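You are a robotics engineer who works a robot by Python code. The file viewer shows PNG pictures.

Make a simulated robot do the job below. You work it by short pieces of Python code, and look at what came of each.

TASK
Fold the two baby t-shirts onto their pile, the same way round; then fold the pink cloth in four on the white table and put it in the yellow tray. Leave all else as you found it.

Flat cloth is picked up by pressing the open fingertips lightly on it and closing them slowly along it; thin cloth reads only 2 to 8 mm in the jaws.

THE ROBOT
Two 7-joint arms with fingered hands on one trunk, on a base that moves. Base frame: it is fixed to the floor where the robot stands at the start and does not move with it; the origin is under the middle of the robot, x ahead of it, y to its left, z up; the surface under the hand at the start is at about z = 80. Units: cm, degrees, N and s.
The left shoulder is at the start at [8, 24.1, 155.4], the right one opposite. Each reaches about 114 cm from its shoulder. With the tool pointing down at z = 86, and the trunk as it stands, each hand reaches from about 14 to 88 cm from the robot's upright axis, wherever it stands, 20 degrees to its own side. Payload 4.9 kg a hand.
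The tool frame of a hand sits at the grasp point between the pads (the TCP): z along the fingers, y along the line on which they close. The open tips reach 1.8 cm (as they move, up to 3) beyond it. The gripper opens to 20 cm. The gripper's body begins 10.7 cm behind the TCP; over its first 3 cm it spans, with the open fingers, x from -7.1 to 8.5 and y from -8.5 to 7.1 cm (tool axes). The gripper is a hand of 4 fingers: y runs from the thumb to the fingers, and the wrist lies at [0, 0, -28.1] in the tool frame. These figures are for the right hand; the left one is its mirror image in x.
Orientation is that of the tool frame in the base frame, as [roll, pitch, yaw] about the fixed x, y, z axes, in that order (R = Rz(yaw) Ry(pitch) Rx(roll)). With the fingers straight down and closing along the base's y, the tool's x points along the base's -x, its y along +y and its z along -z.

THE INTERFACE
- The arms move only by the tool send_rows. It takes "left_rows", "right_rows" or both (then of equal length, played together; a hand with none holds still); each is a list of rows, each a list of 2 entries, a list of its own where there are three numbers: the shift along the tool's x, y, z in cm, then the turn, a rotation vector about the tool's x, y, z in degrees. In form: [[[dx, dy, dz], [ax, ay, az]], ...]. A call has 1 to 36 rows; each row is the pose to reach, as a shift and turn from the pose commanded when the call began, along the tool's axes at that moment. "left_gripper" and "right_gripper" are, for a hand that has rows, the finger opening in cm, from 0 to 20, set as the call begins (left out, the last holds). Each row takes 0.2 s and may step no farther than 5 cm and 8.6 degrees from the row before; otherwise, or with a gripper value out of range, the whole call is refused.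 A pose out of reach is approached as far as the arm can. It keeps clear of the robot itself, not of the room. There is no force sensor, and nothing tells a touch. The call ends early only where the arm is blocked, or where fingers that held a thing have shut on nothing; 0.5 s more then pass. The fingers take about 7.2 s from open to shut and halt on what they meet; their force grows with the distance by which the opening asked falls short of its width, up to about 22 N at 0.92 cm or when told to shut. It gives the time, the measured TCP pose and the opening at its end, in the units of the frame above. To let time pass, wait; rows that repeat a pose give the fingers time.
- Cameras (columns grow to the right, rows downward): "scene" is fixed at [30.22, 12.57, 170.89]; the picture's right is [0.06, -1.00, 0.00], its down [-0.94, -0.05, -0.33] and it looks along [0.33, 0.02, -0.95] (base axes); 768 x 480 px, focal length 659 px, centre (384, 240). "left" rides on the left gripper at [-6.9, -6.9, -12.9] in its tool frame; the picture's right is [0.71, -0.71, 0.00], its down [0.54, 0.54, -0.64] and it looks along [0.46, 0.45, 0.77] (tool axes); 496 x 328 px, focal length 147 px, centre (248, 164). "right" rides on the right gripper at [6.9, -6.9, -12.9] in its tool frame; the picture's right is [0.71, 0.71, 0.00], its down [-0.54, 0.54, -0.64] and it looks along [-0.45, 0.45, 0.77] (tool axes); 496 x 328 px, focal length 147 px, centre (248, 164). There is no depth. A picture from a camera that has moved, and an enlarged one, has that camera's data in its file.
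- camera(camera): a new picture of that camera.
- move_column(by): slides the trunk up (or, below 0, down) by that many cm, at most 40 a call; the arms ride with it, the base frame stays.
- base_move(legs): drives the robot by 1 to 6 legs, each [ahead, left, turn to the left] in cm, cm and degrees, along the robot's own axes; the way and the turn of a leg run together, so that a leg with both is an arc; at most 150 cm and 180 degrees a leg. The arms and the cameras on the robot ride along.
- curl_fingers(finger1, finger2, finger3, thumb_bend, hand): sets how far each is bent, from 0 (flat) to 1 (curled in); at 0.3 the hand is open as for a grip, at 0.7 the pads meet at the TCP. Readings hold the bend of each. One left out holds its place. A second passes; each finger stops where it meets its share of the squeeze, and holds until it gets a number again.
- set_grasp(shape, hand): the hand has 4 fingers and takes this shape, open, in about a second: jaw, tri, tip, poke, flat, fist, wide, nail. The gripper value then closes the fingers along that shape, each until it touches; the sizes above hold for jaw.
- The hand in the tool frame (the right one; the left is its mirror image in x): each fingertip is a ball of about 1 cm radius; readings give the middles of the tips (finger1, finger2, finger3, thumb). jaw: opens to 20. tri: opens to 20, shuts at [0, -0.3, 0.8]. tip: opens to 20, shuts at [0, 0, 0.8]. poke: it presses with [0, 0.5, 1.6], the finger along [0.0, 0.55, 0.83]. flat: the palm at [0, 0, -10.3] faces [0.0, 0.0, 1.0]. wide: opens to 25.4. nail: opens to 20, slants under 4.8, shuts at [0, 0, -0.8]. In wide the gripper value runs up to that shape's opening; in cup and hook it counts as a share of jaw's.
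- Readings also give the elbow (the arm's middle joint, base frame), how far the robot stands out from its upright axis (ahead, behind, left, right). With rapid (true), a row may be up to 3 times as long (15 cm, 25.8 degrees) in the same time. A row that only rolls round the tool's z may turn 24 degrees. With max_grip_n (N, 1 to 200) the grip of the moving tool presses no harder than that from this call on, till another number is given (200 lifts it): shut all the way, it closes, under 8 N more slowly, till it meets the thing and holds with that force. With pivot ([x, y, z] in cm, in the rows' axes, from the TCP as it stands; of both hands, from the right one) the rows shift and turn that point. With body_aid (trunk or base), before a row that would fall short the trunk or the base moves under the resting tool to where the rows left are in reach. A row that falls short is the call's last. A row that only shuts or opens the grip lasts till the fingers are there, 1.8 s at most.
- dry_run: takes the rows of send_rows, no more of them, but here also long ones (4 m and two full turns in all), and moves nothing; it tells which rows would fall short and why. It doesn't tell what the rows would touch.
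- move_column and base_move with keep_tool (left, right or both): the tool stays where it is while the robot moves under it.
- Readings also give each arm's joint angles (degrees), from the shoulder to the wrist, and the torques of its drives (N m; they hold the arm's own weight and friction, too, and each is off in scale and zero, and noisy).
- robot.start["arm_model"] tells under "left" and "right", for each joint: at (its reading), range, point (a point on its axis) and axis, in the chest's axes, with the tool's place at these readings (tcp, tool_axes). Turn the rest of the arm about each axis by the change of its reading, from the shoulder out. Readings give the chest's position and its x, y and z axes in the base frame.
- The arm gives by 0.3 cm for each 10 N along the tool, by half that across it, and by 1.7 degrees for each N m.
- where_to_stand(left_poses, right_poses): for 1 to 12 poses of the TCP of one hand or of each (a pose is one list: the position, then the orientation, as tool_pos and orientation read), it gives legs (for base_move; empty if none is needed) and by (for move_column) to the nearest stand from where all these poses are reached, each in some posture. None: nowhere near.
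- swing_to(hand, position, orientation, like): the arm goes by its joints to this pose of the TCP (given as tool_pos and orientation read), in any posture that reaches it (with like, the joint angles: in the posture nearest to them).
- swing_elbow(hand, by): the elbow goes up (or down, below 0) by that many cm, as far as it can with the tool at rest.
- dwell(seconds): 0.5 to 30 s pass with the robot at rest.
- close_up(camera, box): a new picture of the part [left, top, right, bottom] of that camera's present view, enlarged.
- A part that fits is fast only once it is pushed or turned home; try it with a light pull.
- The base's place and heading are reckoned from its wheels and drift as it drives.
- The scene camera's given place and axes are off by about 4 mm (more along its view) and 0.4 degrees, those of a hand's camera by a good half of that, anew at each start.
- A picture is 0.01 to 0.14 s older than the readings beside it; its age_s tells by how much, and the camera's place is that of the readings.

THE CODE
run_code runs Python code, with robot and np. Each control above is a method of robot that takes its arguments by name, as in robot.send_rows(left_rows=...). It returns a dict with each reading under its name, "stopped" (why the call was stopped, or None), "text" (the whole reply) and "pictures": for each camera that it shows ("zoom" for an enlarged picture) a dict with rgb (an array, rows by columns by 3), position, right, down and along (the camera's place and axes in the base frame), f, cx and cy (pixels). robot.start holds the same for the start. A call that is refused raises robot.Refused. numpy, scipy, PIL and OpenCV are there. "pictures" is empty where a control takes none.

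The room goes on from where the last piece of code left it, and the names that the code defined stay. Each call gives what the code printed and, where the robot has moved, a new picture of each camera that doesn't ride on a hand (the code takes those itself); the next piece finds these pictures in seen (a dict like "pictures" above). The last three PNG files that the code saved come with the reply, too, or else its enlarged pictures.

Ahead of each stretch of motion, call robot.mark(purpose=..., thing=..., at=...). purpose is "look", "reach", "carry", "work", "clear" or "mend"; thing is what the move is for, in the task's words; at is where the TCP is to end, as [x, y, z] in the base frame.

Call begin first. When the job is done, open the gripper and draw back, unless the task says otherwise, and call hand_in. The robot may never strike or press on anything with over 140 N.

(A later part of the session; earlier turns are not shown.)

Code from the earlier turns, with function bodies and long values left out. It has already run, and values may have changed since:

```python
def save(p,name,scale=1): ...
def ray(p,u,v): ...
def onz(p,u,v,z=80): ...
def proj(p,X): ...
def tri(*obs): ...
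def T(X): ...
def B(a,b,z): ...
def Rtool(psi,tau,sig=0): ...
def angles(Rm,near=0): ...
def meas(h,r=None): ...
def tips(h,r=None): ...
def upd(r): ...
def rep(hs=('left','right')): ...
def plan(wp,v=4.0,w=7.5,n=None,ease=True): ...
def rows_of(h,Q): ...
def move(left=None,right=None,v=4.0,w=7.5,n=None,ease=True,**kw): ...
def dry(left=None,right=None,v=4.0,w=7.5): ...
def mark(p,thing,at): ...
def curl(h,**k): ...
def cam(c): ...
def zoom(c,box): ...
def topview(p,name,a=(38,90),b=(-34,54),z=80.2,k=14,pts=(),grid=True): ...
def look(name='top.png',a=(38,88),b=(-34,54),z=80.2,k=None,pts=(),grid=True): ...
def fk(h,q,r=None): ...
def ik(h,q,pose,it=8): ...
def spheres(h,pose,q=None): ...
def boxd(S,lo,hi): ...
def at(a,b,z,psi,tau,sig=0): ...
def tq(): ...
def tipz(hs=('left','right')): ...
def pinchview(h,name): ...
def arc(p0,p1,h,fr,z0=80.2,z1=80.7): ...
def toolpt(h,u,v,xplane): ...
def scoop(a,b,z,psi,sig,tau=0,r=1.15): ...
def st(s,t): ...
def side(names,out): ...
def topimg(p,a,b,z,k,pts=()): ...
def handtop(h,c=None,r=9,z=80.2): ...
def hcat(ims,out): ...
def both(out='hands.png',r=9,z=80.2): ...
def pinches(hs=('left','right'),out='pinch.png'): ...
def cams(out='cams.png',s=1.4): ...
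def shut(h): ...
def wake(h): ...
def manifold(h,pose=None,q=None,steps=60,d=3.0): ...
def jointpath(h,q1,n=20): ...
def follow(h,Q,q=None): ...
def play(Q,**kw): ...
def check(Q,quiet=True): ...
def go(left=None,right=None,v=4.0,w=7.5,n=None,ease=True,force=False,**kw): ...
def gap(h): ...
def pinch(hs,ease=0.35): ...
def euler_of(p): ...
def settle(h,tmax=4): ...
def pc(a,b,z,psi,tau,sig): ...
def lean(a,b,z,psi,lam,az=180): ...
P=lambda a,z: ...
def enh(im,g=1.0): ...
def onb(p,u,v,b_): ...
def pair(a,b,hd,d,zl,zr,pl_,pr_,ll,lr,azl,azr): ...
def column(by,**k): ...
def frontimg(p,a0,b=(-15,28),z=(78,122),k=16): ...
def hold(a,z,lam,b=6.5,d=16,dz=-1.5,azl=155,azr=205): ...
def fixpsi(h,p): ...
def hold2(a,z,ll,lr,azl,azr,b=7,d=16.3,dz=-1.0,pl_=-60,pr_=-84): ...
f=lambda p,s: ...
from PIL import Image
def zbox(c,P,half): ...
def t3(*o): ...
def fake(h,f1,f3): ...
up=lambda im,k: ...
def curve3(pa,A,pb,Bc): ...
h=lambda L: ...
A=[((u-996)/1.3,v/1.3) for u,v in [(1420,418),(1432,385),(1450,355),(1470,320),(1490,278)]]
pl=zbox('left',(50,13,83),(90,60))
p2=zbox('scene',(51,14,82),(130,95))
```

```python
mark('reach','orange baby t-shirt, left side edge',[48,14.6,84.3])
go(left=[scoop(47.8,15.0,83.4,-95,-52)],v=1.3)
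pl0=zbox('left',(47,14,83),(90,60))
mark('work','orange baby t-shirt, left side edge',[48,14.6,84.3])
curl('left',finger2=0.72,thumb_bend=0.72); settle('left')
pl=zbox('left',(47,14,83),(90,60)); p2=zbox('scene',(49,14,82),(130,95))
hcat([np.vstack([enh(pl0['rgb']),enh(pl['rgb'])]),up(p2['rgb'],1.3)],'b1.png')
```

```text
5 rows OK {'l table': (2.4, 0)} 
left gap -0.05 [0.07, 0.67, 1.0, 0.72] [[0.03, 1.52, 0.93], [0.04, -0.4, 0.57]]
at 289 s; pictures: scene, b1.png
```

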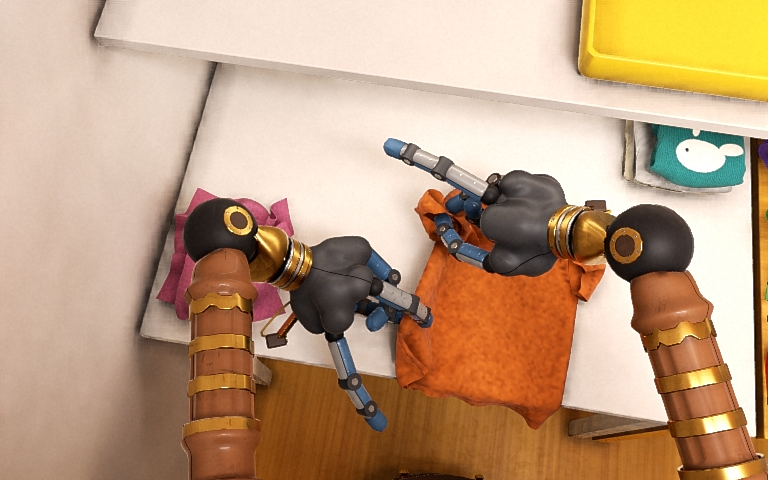

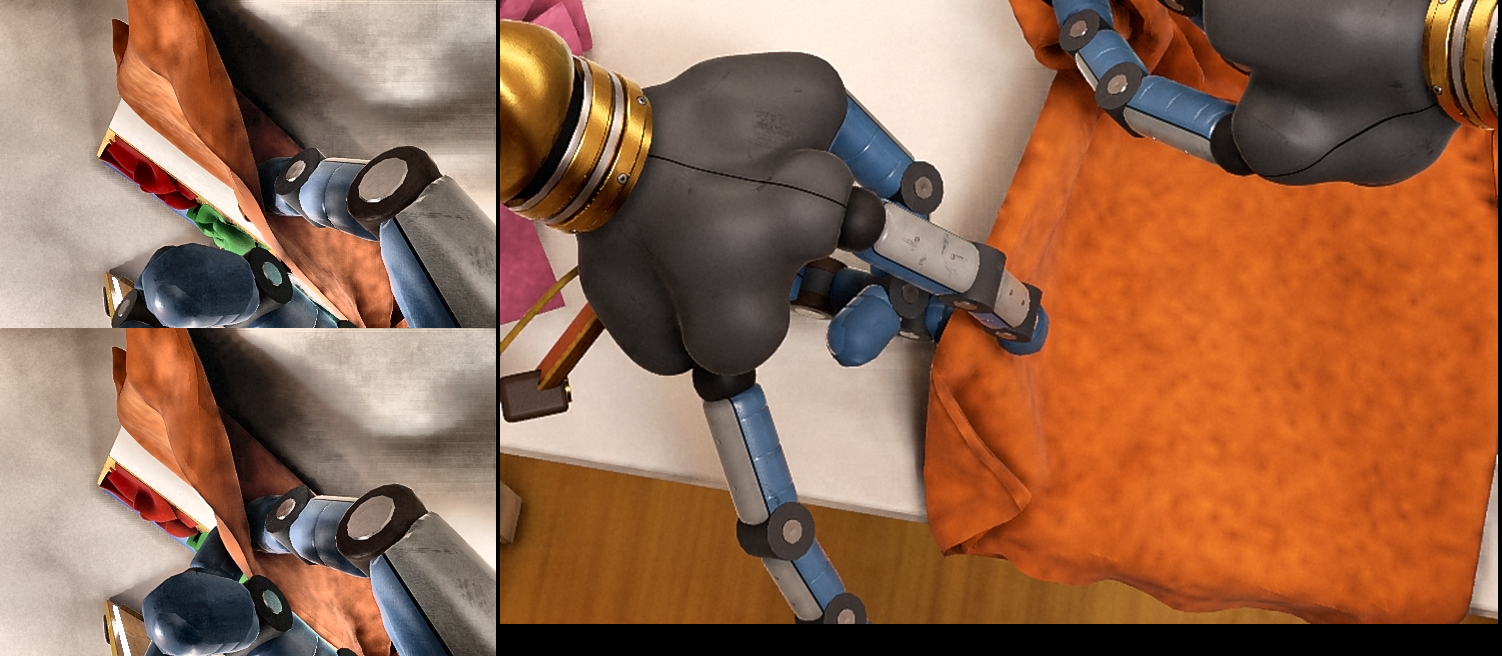

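```python
WL=[lean(47.6,14,86,-93,30,100),lean(47.5,11.8,86,-91,12,170),lean(47.4,9.8,84,-90,22,235)]
WR=[lean(62,11.5,88,160,46,245),lean(62.2,9.5,86.3,160,48,246),lean(62.4,7.3,84.3,160,50,247)]
mark('work','orange baby t-shirt, fold left side in',[47.4,9.8,84])
go(left=WL,right=WR,v=1.5,w=6)
print(gap('left'),gap('right'))
p=look('t.png',a=(34,76),b=(-14,28),pts=list(tips('right')[[1,3]])+list(tips('left')[[1,3]]))
pl=cam('left'); pr=cam('right')
hcat([np.array(Image.open('t.png').convert('RGB')),up(np.vstack([pl['rgb'],pr['rgb']]),1.3)],'b1.png')
```

```text
15 rows OK {'arms': (2.8, 14)} 
-0.0667643702848848 0.20637712098363092
at 293 s; pictures: scene, t.png, b1.png
```

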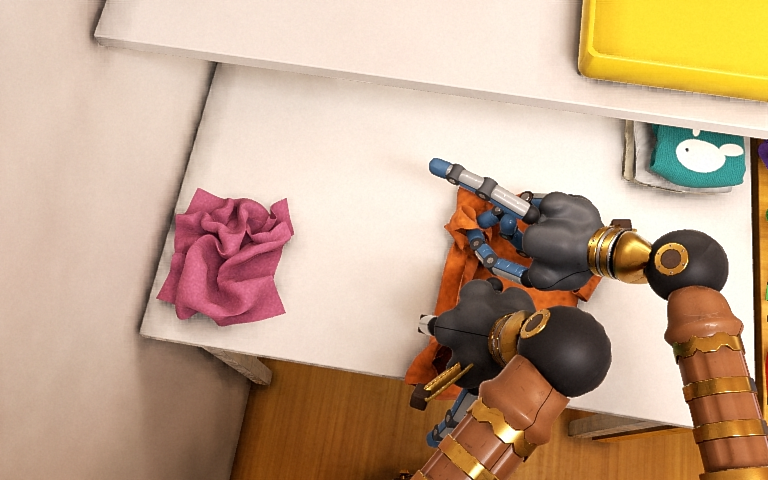

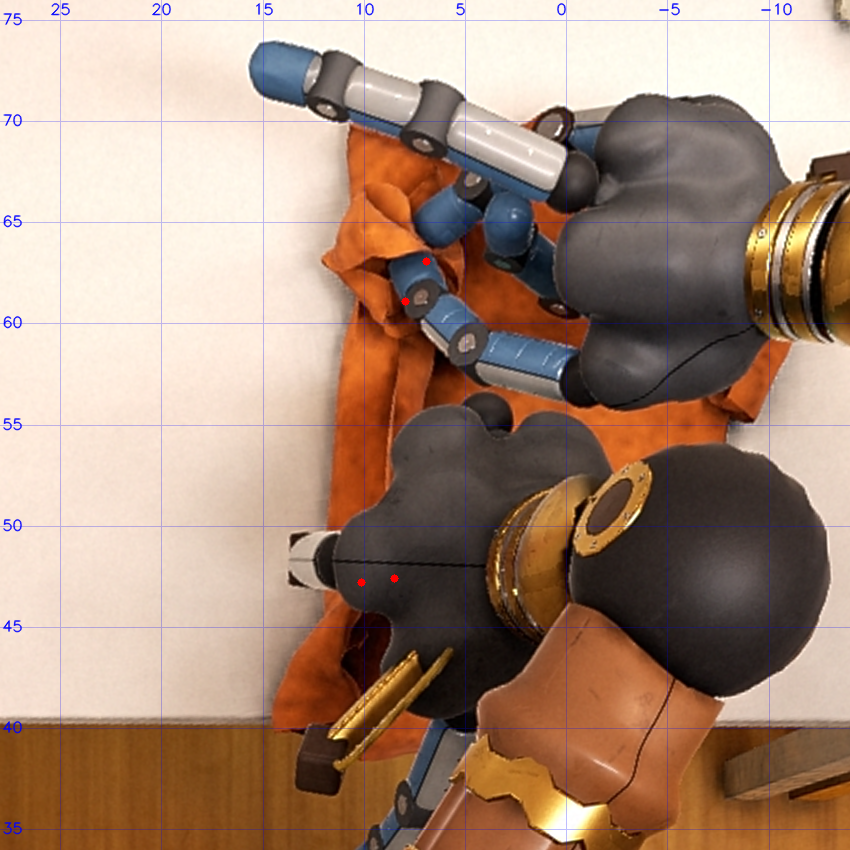

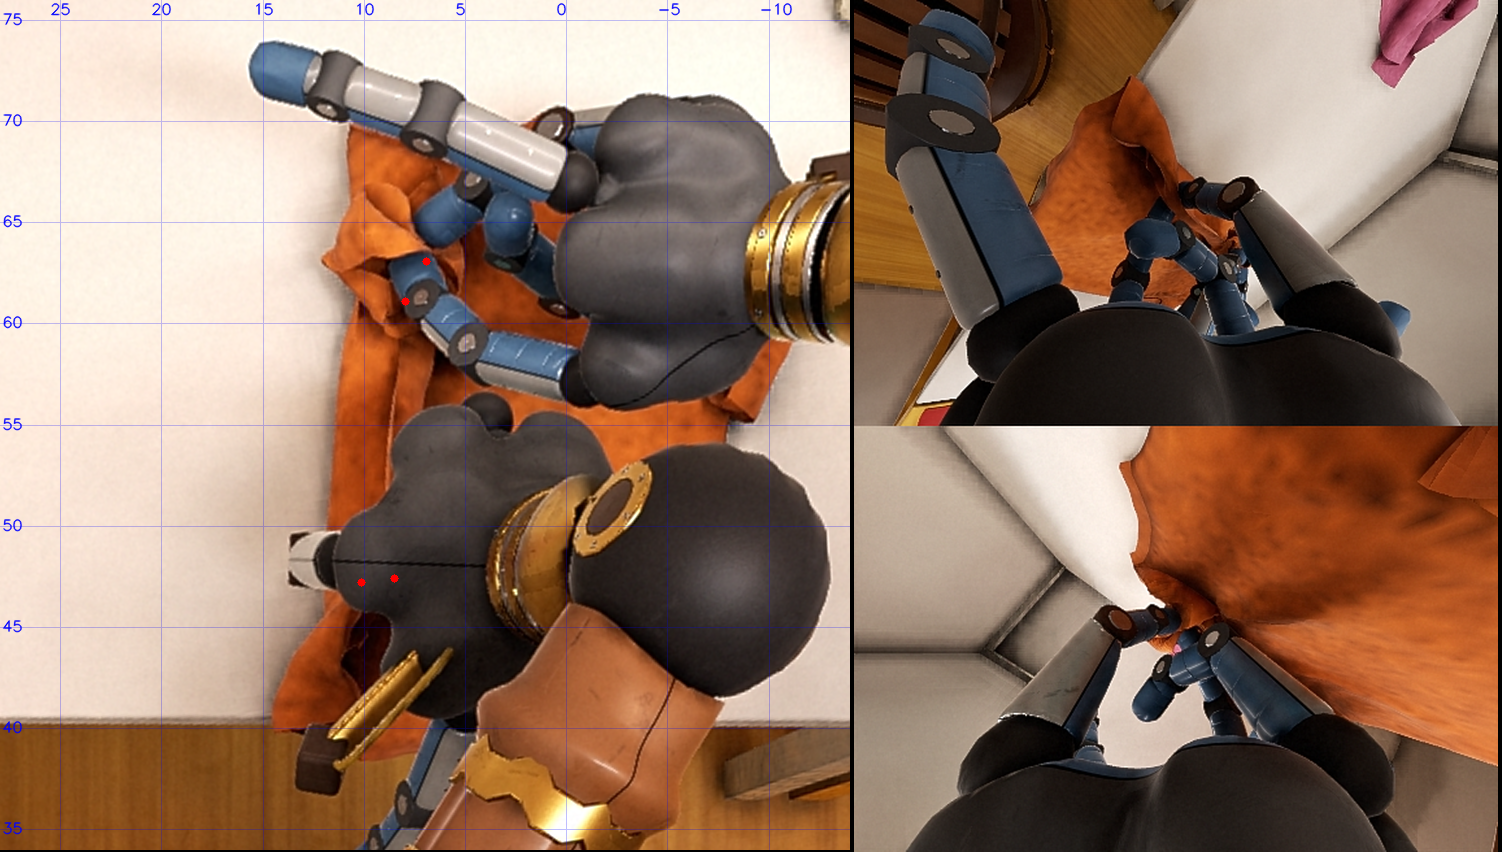

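```python
pl=zbox('left',(44,10,82),(75,75)); p2=zbox('scene',(46,10,82),(100,66))
hcat([up(enh(pl['rgb']),2),up(enh(p2['rgb']),1.3)],'b1.png')
```

```text
at 293 s; pictures: b1.png
```

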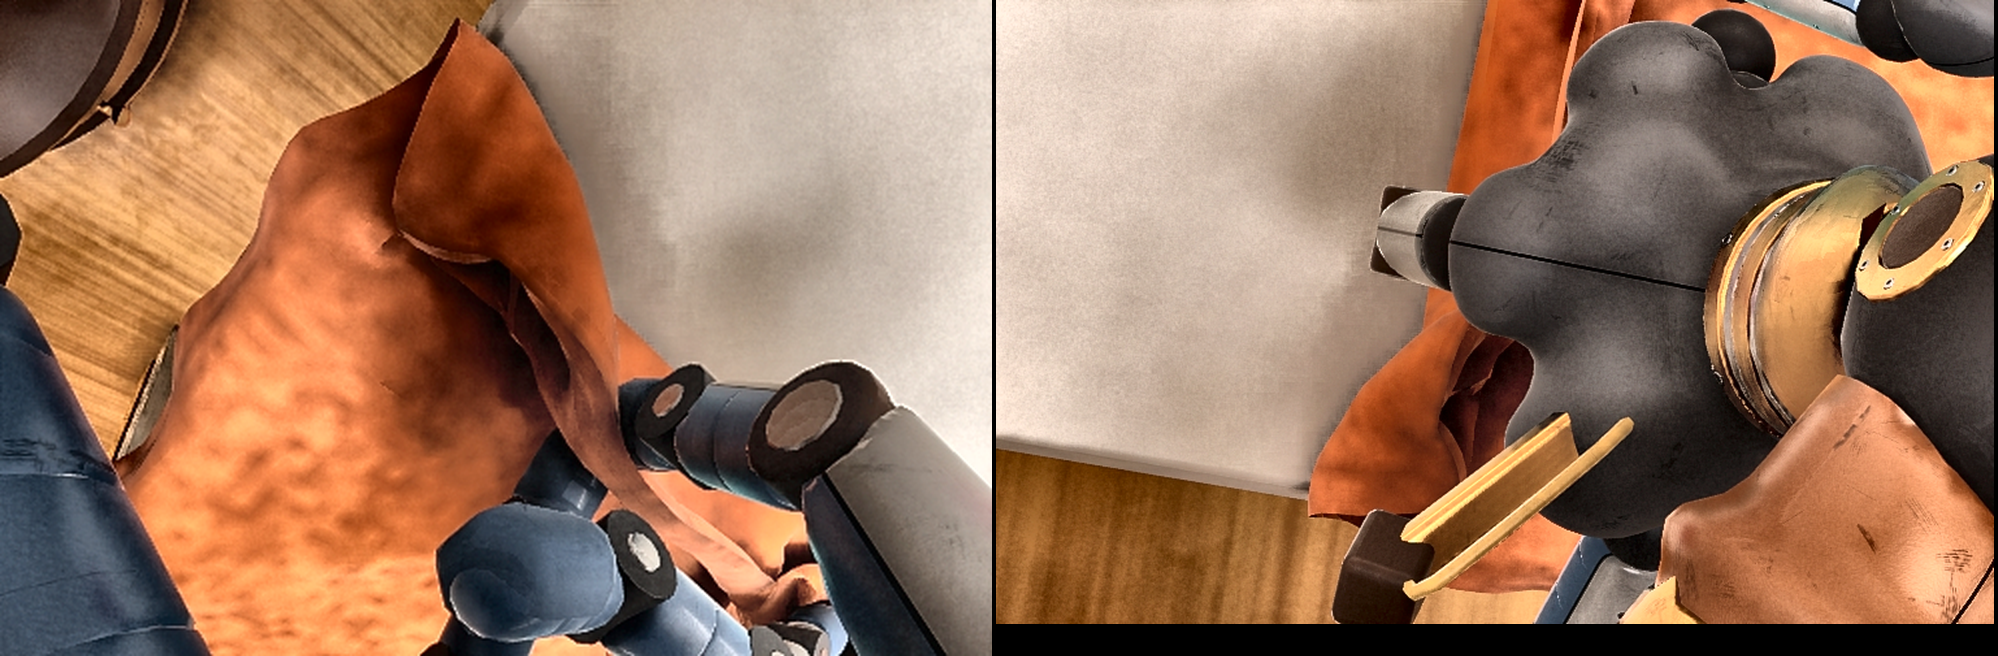

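```python
S=lambda u,v:((u-996)/1.3,v/1.3)
print(t3((pl,458/2,18/2),(p2,*S(1310,517))))
curve3(p2,[S(1465,475),S(1452,445),S(1440,415),S(1450,380),S(1470,345)],pl,h([(398,232),(420,252),(460,264),(495,260),(525,285),(570,340),(610,400)]))
for z in (80.6,81.5,82.5): print(z,T(onz(pl,398/2,232/2,z)).round(1),T(onz(pl,495/2,260/2,z)).round(1))
print(tips('left').round(1))
```

```text
(array([39.6, 14.5, 81.8]), [[-0.3, -0.3], [0.0, -0.2]])
(360.7692307692308, 365.38461538461536) [41.5 10.3 81. ] 0.2
(350.7692307692308, 342.3076923076923) [42.  10.9 83.3] 0.2
(341.53846153846155, 319.2307692307692) [43.  11.3 81.9] 0.2
(349.2307692307692, 292.3076923076923) [43.1 11.4 87.1] 0.2
(364.6153846153846, 265.38461538461536) [47.6  9.9 68. ] 0.2
80.6 [41.2 10.3 80.6] [43.4 11.2 80.6]
81.5 [41.  10.4 81.5] [43.1 11.3 81.5]
82.5 [40.8 10.5 82.5] [42.8 11.3 82.5]
[[33.4  9.7 82.5]
 [47.4  8.5 83.3]
 [43.4  7.8 89.4]
 [47.2 10.1 84.4]]
at 293 s; pictures: none, as the robot has not moved
```

```python
mark('clear','orange baby t-shirt, left sleeve',[61,-3,88])
curl('right',finger2=0.58,thumb_bend=0.58)
pa=zbox('scene',(62,7,82),(100,66))
go(right=[lean(62.3,3.5,84.2,160,50,247),lean(61.5,-1,85.5,160,48,245),lean(59,-7,90,160,40,240)],v=2.0)
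p=look('t.png',a=(34,76),b=(-14,28)); pr=cam('right')
hcat([np.array(Image.open('t.png').convert('RGB')),np.vstack([pa['rgb'],np.pad(pr['rgb'],((0,0),(0,272),(0,0)))])],'b1.png')
```

```text
11 rows OK {'r lim': (3.2, 5), 'arms': (3.2, 0)}
at 297 s; pictures: scene, t.png, b1.png
```

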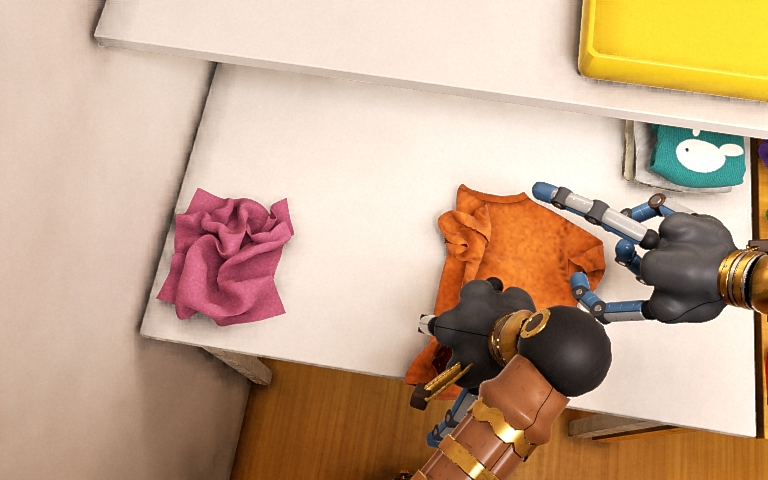

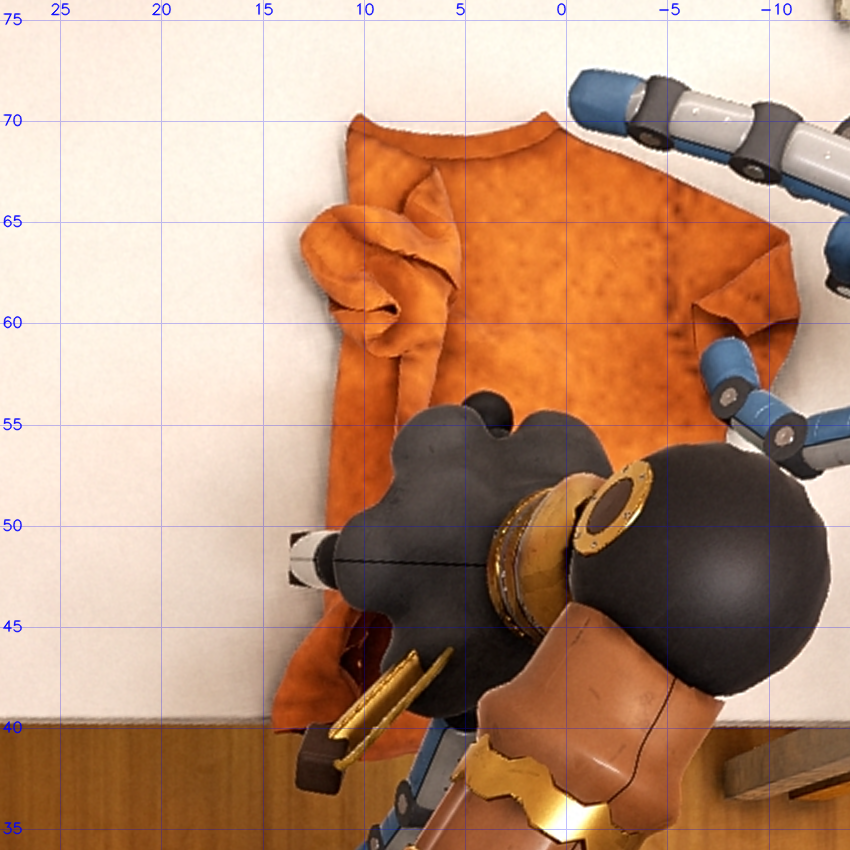

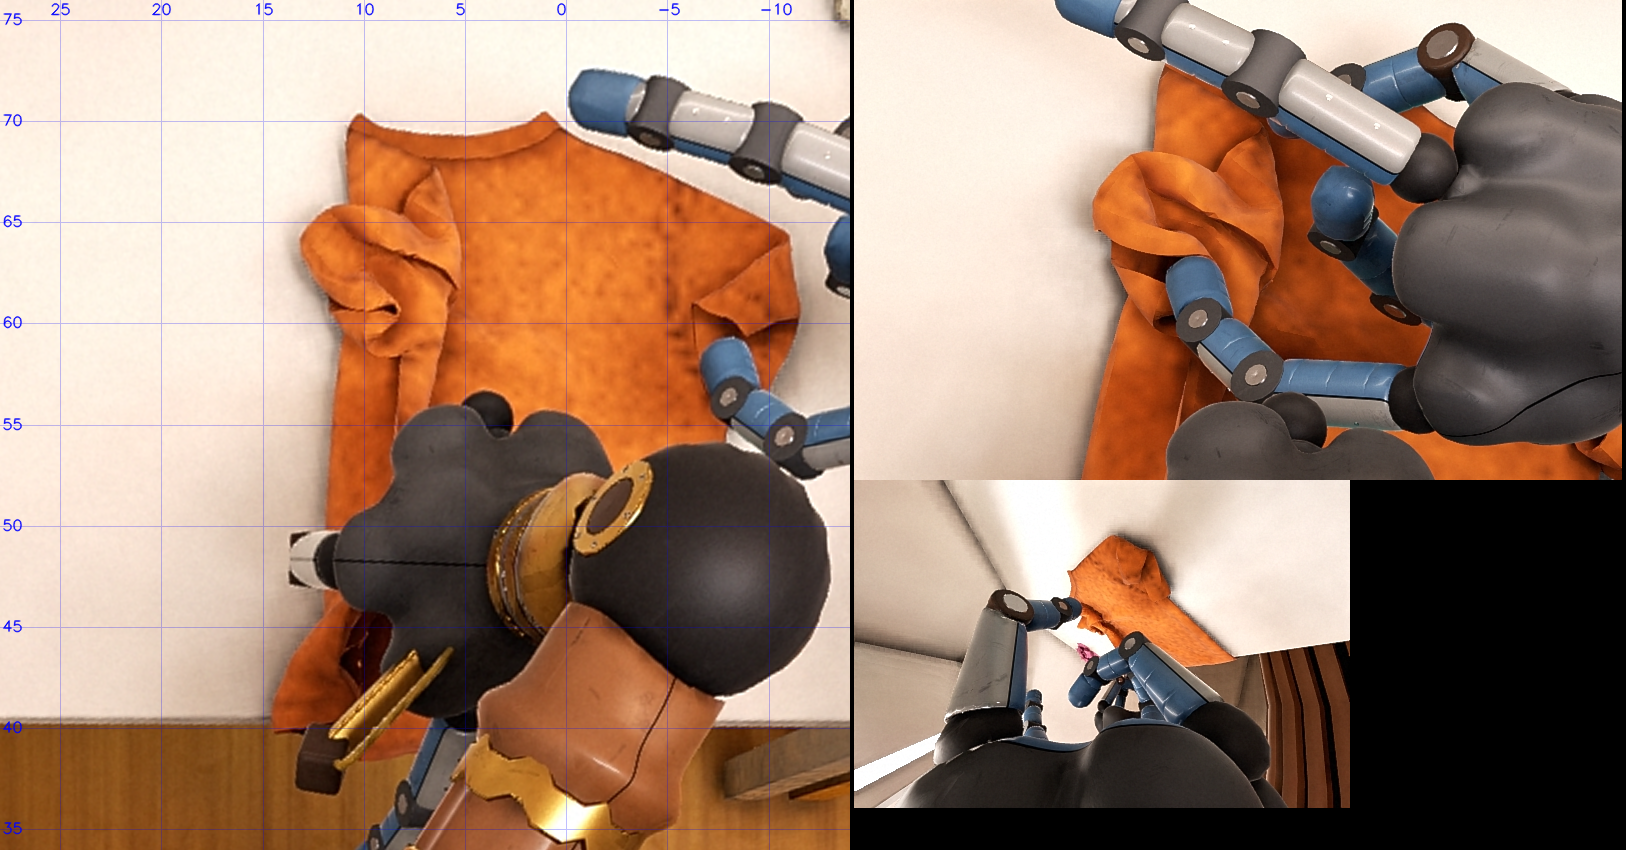

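```python
mark('reach','orange baby t-shirt, left hem corner',[42.3,11.5,82.6])
curl('left',thumb_bend=0.6,finger2=0.68)
go(left=[scoop(45,9.8,82.8,-90,30,-5),scoop(42.3,11.0,82.2,-90,36,-2)],v=1.2,w=5)
print(tips('left').round(1))
pl=zbox('left',(42,11,82),(75,75)); p2=zbox('scene',(46,10,82),(100,66))
hcat([up(enh(pl['rgb']),2),up(enh(p2['rgb']),1.3)],'b1.png')
```

```text
8 rows OK {'l lim': (4.8, 7)} 
[[28.4 11.1 83.9]
 [42.3 10.6 81.9]
 [39.5  8.  88. ]
 [42.3 14.7 84.8]]
at 301 s; pictures: scene, b1.png
```

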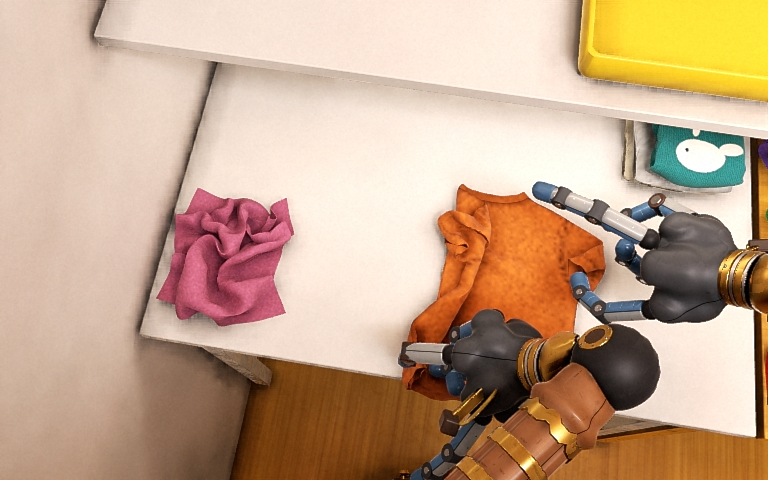

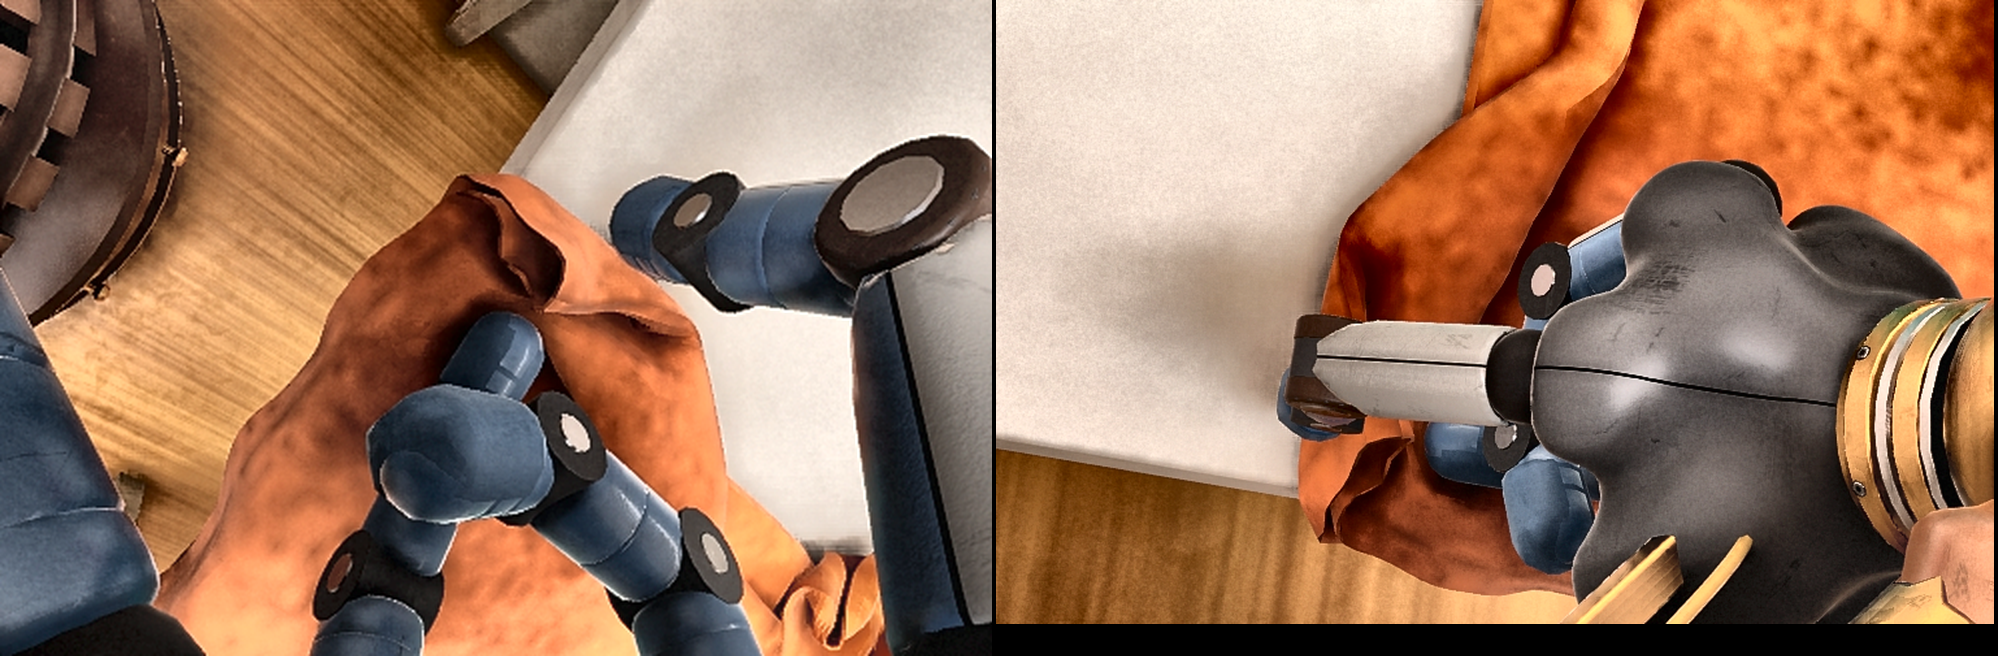

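```python
print('corner',t3((pl,541/2,310/2),(p2,*S(1408,438))))
print('hem crease end',t3((pl,462/2,175/2),(p2,*S(1322,542))))
print('kink',t3((pl,695/2,335/2),(p2,*S(1352,215))))
print('outer hem rim'); curve3(p2,[S(1325,515),S(1340,485),S(1365,450),S(1390,438)],pl,h([(465,180),(500,195),(530,220),(560,250),(565,280),(545,308)]))
print('inner hem rim'); curve3(p2,[S(1350,500),S(1380,480),S(1400,460)],pl,h([(480,195),(500,225),(502,255),(520,275),(535,300)]))
print('edge'); curve3(p2,[S(1400,165),S(1450,122),S(1500,88),S(1550,55)],pl,h([(695,335),(712,400),(722,460),(728,500),(745,560),(770,620)]))
```

```text
corner (array([42. , 12. , 83.2]), [[0.2, -2.4], [3.0, -1.2]])
hem crease end (array([39.2, 14. , 80.3]), [[-0.6, -1.1], [0.9, -1.3]])
kink (array([48.3, 14.7, 81.2]), [[-0.2, 2.0], [-3.3, 1.4]])
outer hem rim
(253.07692307692307, 396.15384615384613) [39.9 14.1 80.4] 0.1
(264.6153846153846, 373.07692307692304) [40.5 13.8 82.1] 0.2
(283.8461538461538, 346.15384615384613) [41.4 13.3 83.7] 0.2
(303.0769230769231, 336.9230769230769) [41.8 12.7 84.1] 0.2
inner hem rim
(272.3076923076923, 384.6153846153846) [40.3 13.4 81.4] 0.2
(295.38461538461536, 369.2307692307692) [40.9 12.7 81.8] 0.3
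(310.7692307692308, 353.8461538461538) [41.4 12.3 83. ] 0.3
edge
(310.7692307692308, 126.92307692307692) [50.  13.4 81.6] 0.5
(349.2307692307692, 93.84615384615384) [51.5 12.1 81.8] 0.2
(387.6923076923077, 67.6923076923077) [52.6 10.8 82.3] 0.2
(426.15384615384613, 42.30769230769231) [53.5  9.6 83.2] 0.4
at 301 s; pictures: none, as the robot has not moved
```

```python
mark('reach','orange baby t-shirt, left hem corner',[42.6,13,82.6])
go(left=[scoop(42.6,12.7,82.15,-90,30,-2)],v=1.0,w=5)
mark('work','orange baby t-shirt, left hem corner',[42.6,13,82.6])
curl('left',finger2=0.72,thumb_bend=0.72); settle('left')
print(tips('left').round(1))
pl=zbox('left',(42,12,82),(75,75)); p2=zbox('scene',(46,10,82),(100,66))
hcat([up(enh(pl['rgb']),2),up(enh(p2['rgb']),1.3)],'b1.png')
```

```text
4 rows OK {'l lim': (5.5, 0)} 
left gap -0.09 [0.07, 0.71, 1.0, 0.7] [[0.03, 0.89, 0.58], [-0.03, -1.0, 0.84]]
[[28.6 13.  83.7]
 [42.6 12.8 82.4]
 [39.7 10.4 88.2]
 [42.5 14.6 83.1]]
at 303 s; pictures: scene, b1.png
```

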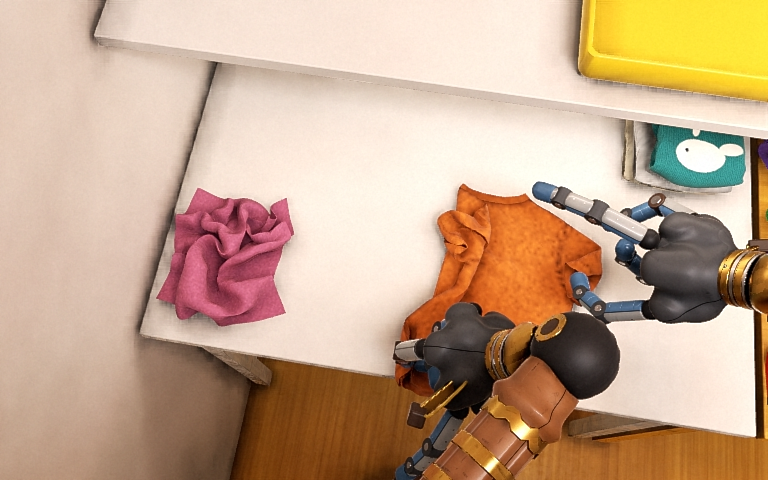

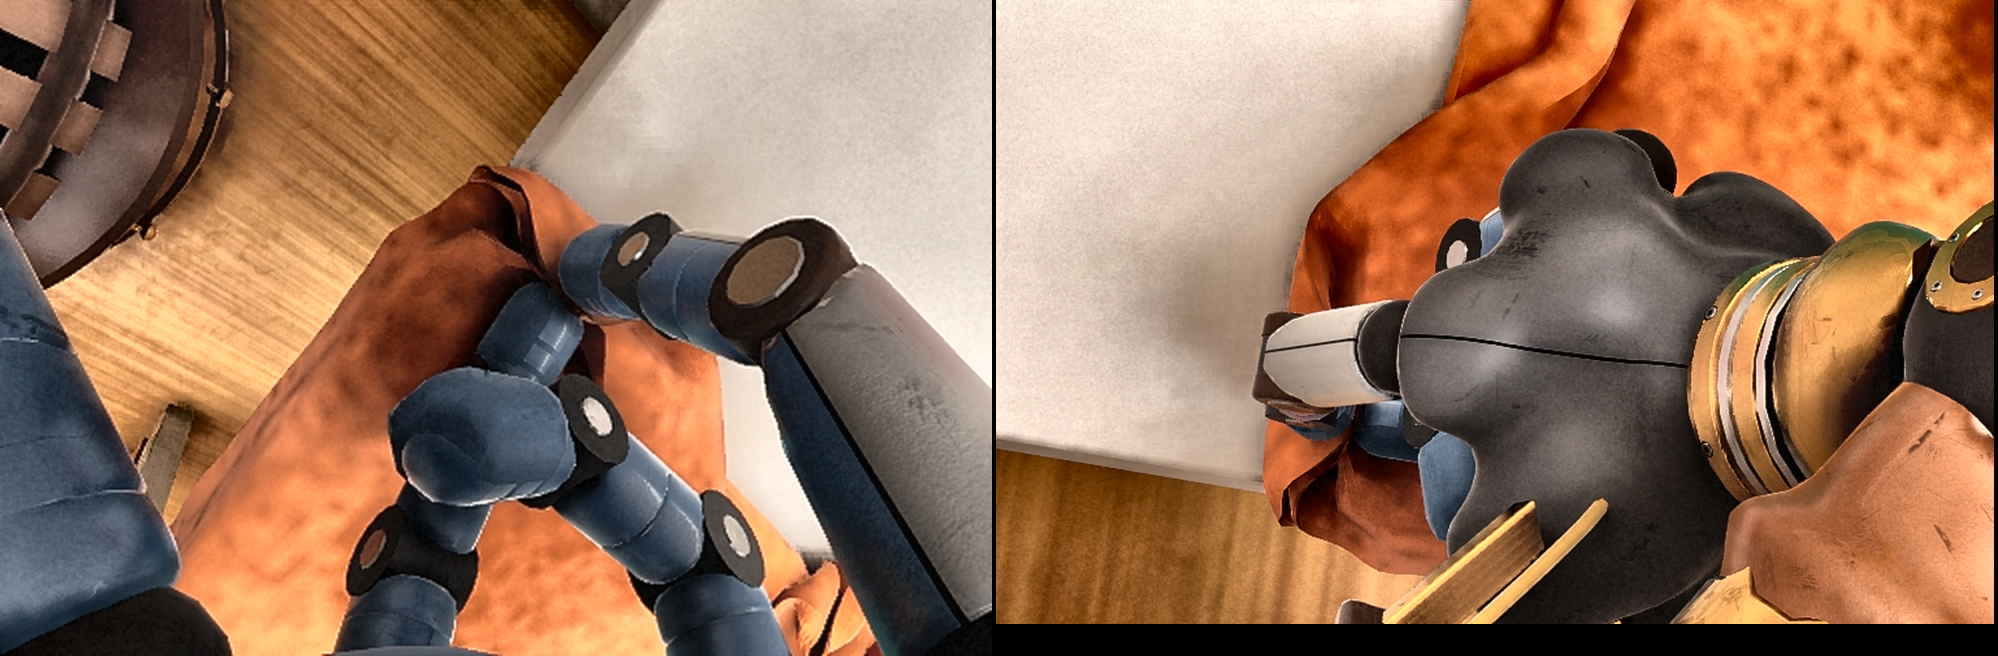

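```python
pr=zbox('right',(62,10,82.5),(42,28)); p2=zbox('scene',(62,9.5,82),(64,42)); pl=zbox('left',(62,10,82.5),(42,28))
hcat([up(enh(pr['rgb']),1.5),enh(p2['rgb']),up(enh(pl['rgb']),1.5)],'b1.png')
p=look('b2.png',a=(34,76),b=(-14,28))
```

```text
at 303 s; pictures: b2.png
```

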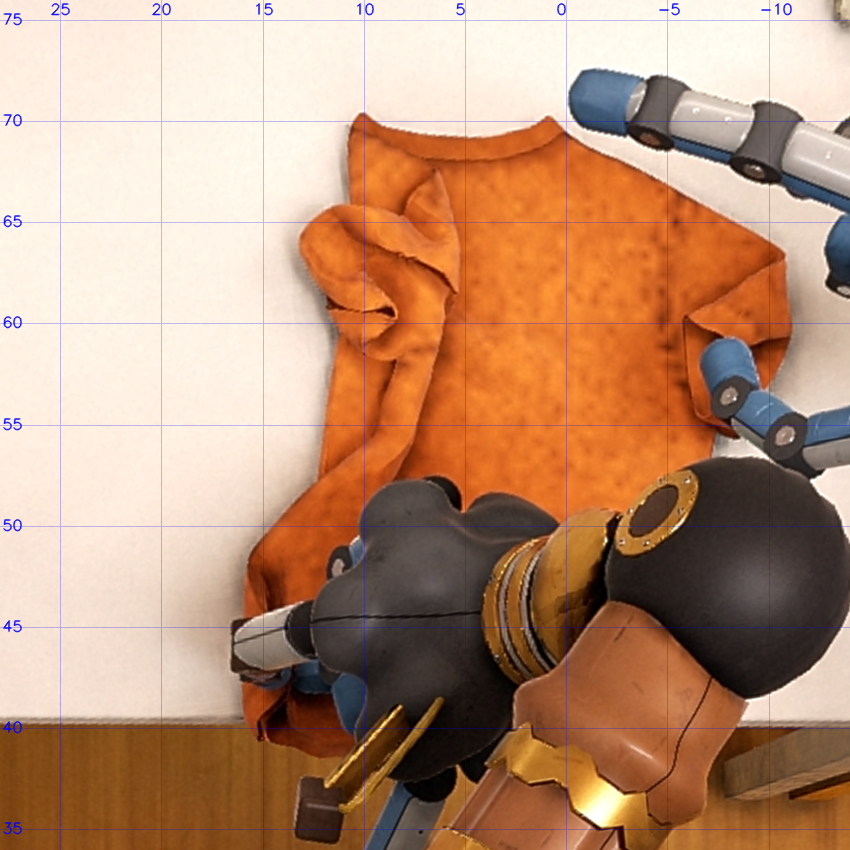

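View /workdir/runs/start0/b1.png

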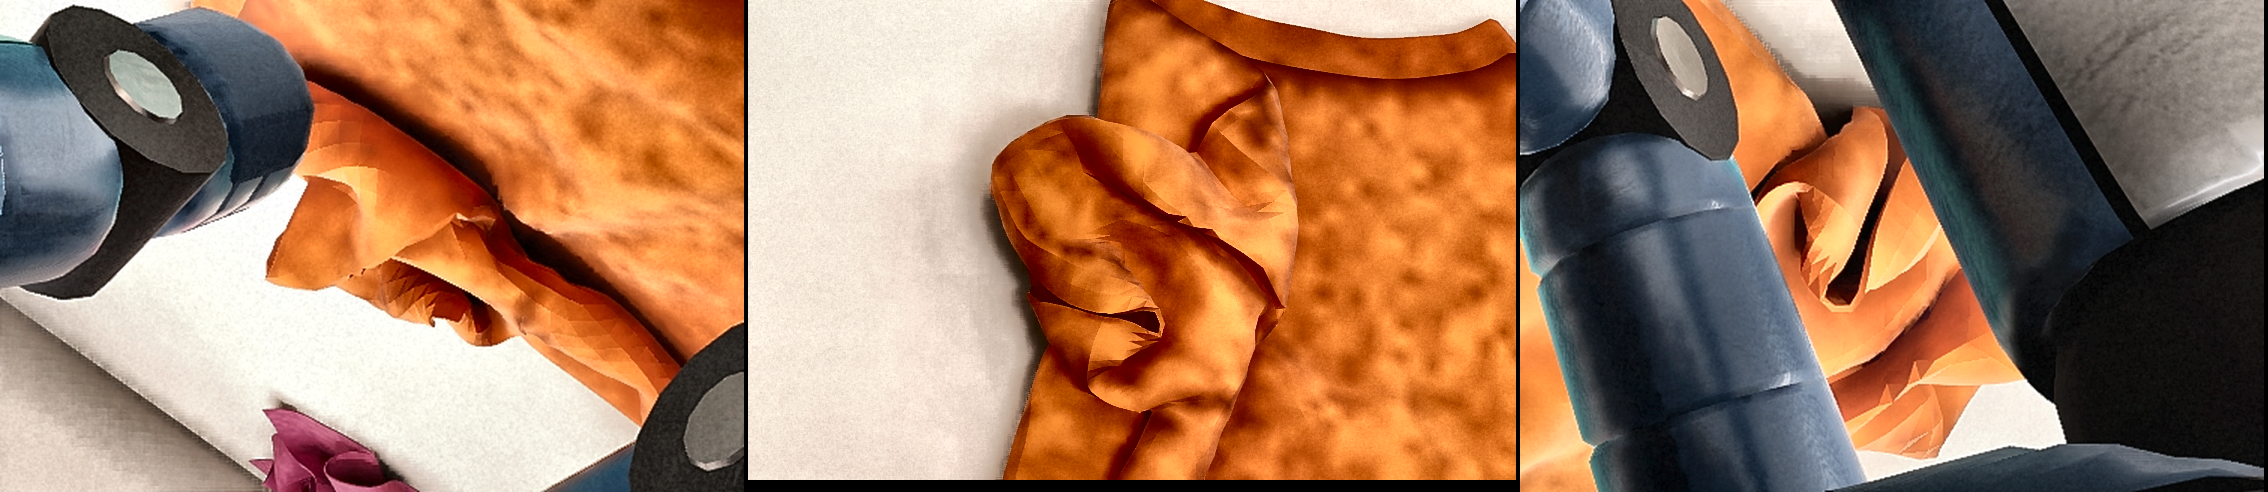

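```python
R15=lambda L:[(u/1.5,v/1.5) for u,v in L]
sc=[(u-748,v) for u,v in [(1200,155),(1140,128),(1075,115),(1020,135),(992,165),(1000,230),(1030,295),(1060,350),(1090,395),(1140,410),(1200,405)]]
curve3(pr,R15([(268,278),(305,178),(330,285),(372,300),(435,325),(490,346),(525,335)]),p2,sc)
print(t3((pr,435/1.5,322/1.5),(p2,1160-748,322),(pl,(1838-1520)/1.5,305/1.5)))
print(t3((p2,1160-748,322),(pl,(1838-1520)/1.5,305/1.5)), t3((p2,1030-748,295),(pl,(1880-1520)/1.5,108/1.5)))
print(t3((pr,460/1.5,218/1.5),(p2,1283-748,308)))
```

```text
(178.66666666666666, 185.33333333333334) [63.7  9.7 85.2] 0.2
(203.33333333333334, 118.66666666666667) [65.  12.4 81. ] 0.2
(220.0, 190.0) [62.6 13.2 82.9] 1.4
(248.0, 200.0) [61.4 12.8 82.7] 1.2
(290.0, 216.66666666666666) [59.5 11.6 82.7] 0.2
(326.6666666666667, 230.66666666666666) [57.9 10.4 82.7] 0.7
(350.0, 223.33333333333334) [57.4  8.9 82.6] 4.1
(array([59.5,  8.8, 83.7]), [[1.8, -0.1], [-1.8, -2.0], [0.3, 1.7]])
(array([59.4,  8.8, 83.7]), [[-1.8, -0.4], [-1.0, 1.1]]) (array([60.4, 12. , 81.4]), [[-5.9, -0.7], [-2.8, 3.9]])
(array([60.6,  5.7, 82.5]), [[-2.7, -0.8], [-0.2, 4.3]])
at 303 s; pictures: none, as the robot has not moved
```

```python
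mark('reach','orange baby t-shirt, left cuff',[62.4,11.9,83.1])
WR=[lean(61,3,89,160,36,245),lean(62.2,11,87,160,28,250),lean(62.4,11.9,83.1,160,25,250)]
WL=[lean(42.4,13.6,83.6,-90,20,262),lean(42,13.5,84.4,-90,8,220),lean(41.6,13.3,84.8,-90,6,170)]
go(left=WL,right=WR,v=2.5,w=6)
print(gap('left'),tips('right').round(1))
pr=zbox('right',(62,11,83),(75,50)); p=look('t.png',a=(34,76),b=(-14,28)); pl=zbox('left',(45,12,83),(120,80))
hcat([np.array(Image.open('t.png').convert('RGB')),up(np.vstack([enh(pr['rgb']),enh(pl['rgb'])]),1.3)],'b1.png')
```

```text
12 rows OK {'r shelf': (3.0, 10)} 
-0.007765074093921909 [[62.1 11.6 90. ]
 [58.4 13.5 83. ]
 [66.4 23.2 90.5]
 [66.2 10.5 83. ]]
at 306 s; pictures: scene, t.png, b1.png
```

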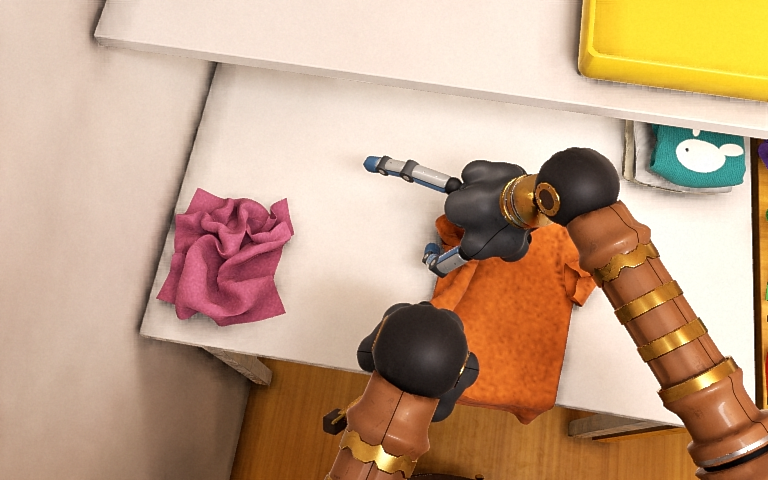

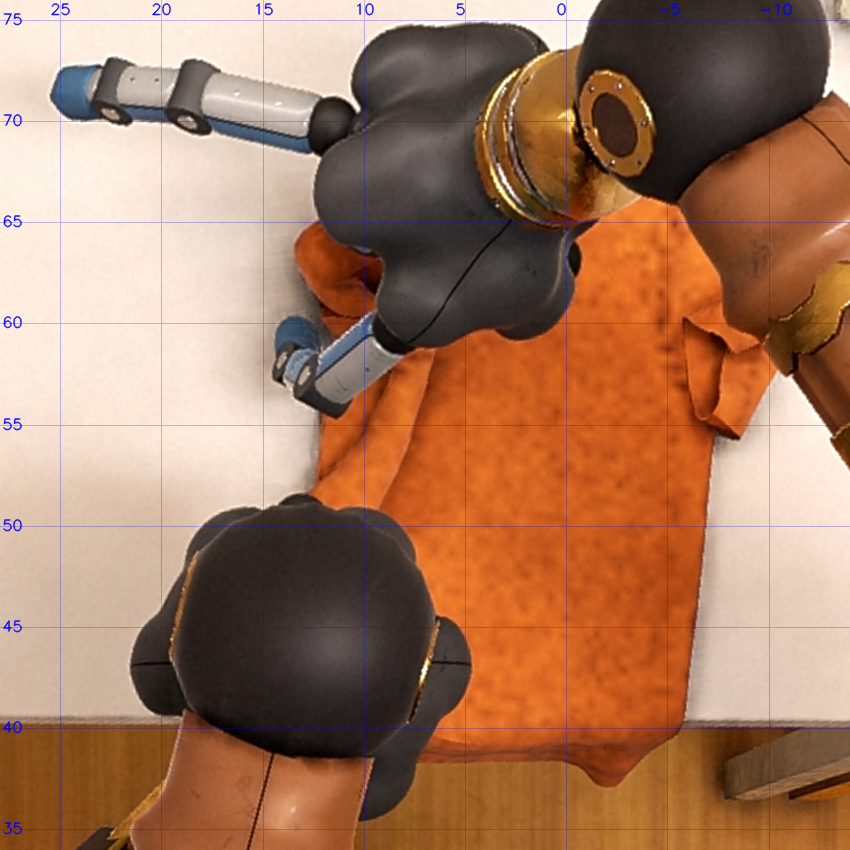

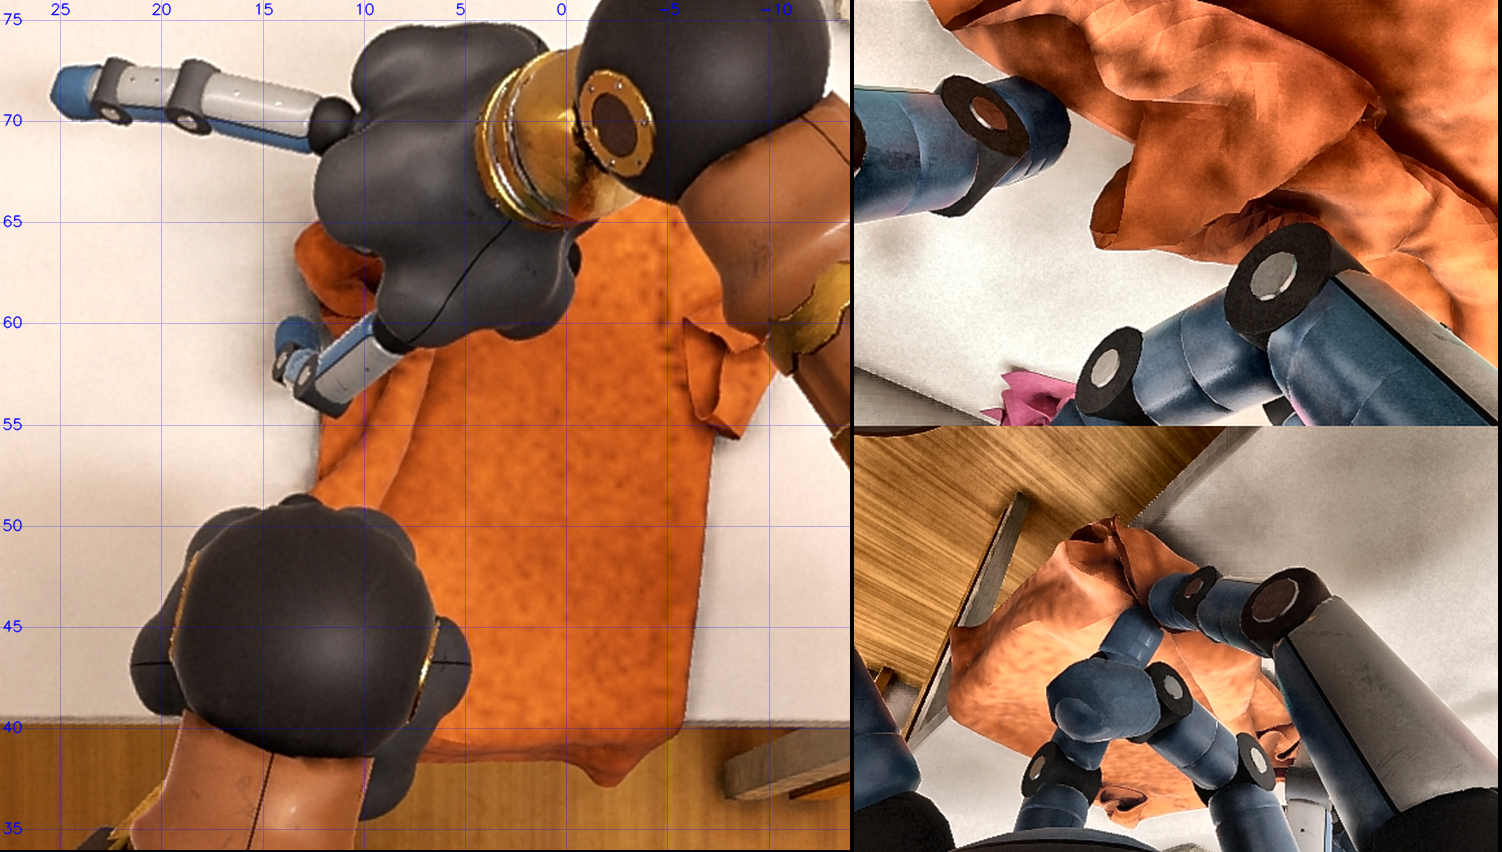

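```python
mark('work','orange baby t-shirt, left cuff',[62.3,11.3,82.9])
go(right=[lean(62.3,11.3,82.9,160,25,250)],v=1)
curl('right',finger2=0.72,thumb_bend=0.72); settle('right')
pr=zbox('right',(62,11,83),(75,50)); p2=zbox('scene',(62,10,82),(80,52))
hcat([up(enh(pr['rgb']),1.5),p2['rgb']],'b1.png')
```

```text
1 rows OK {'r shelf': (3.2, 0)} 
right gap 0.02 [1.0, 0.67, 0.07, 0.71] [[0.06, 1.48, 1.0], [0.0, -0.46, 0.44]]
at 310 s; pictures: scene, b1.png
```

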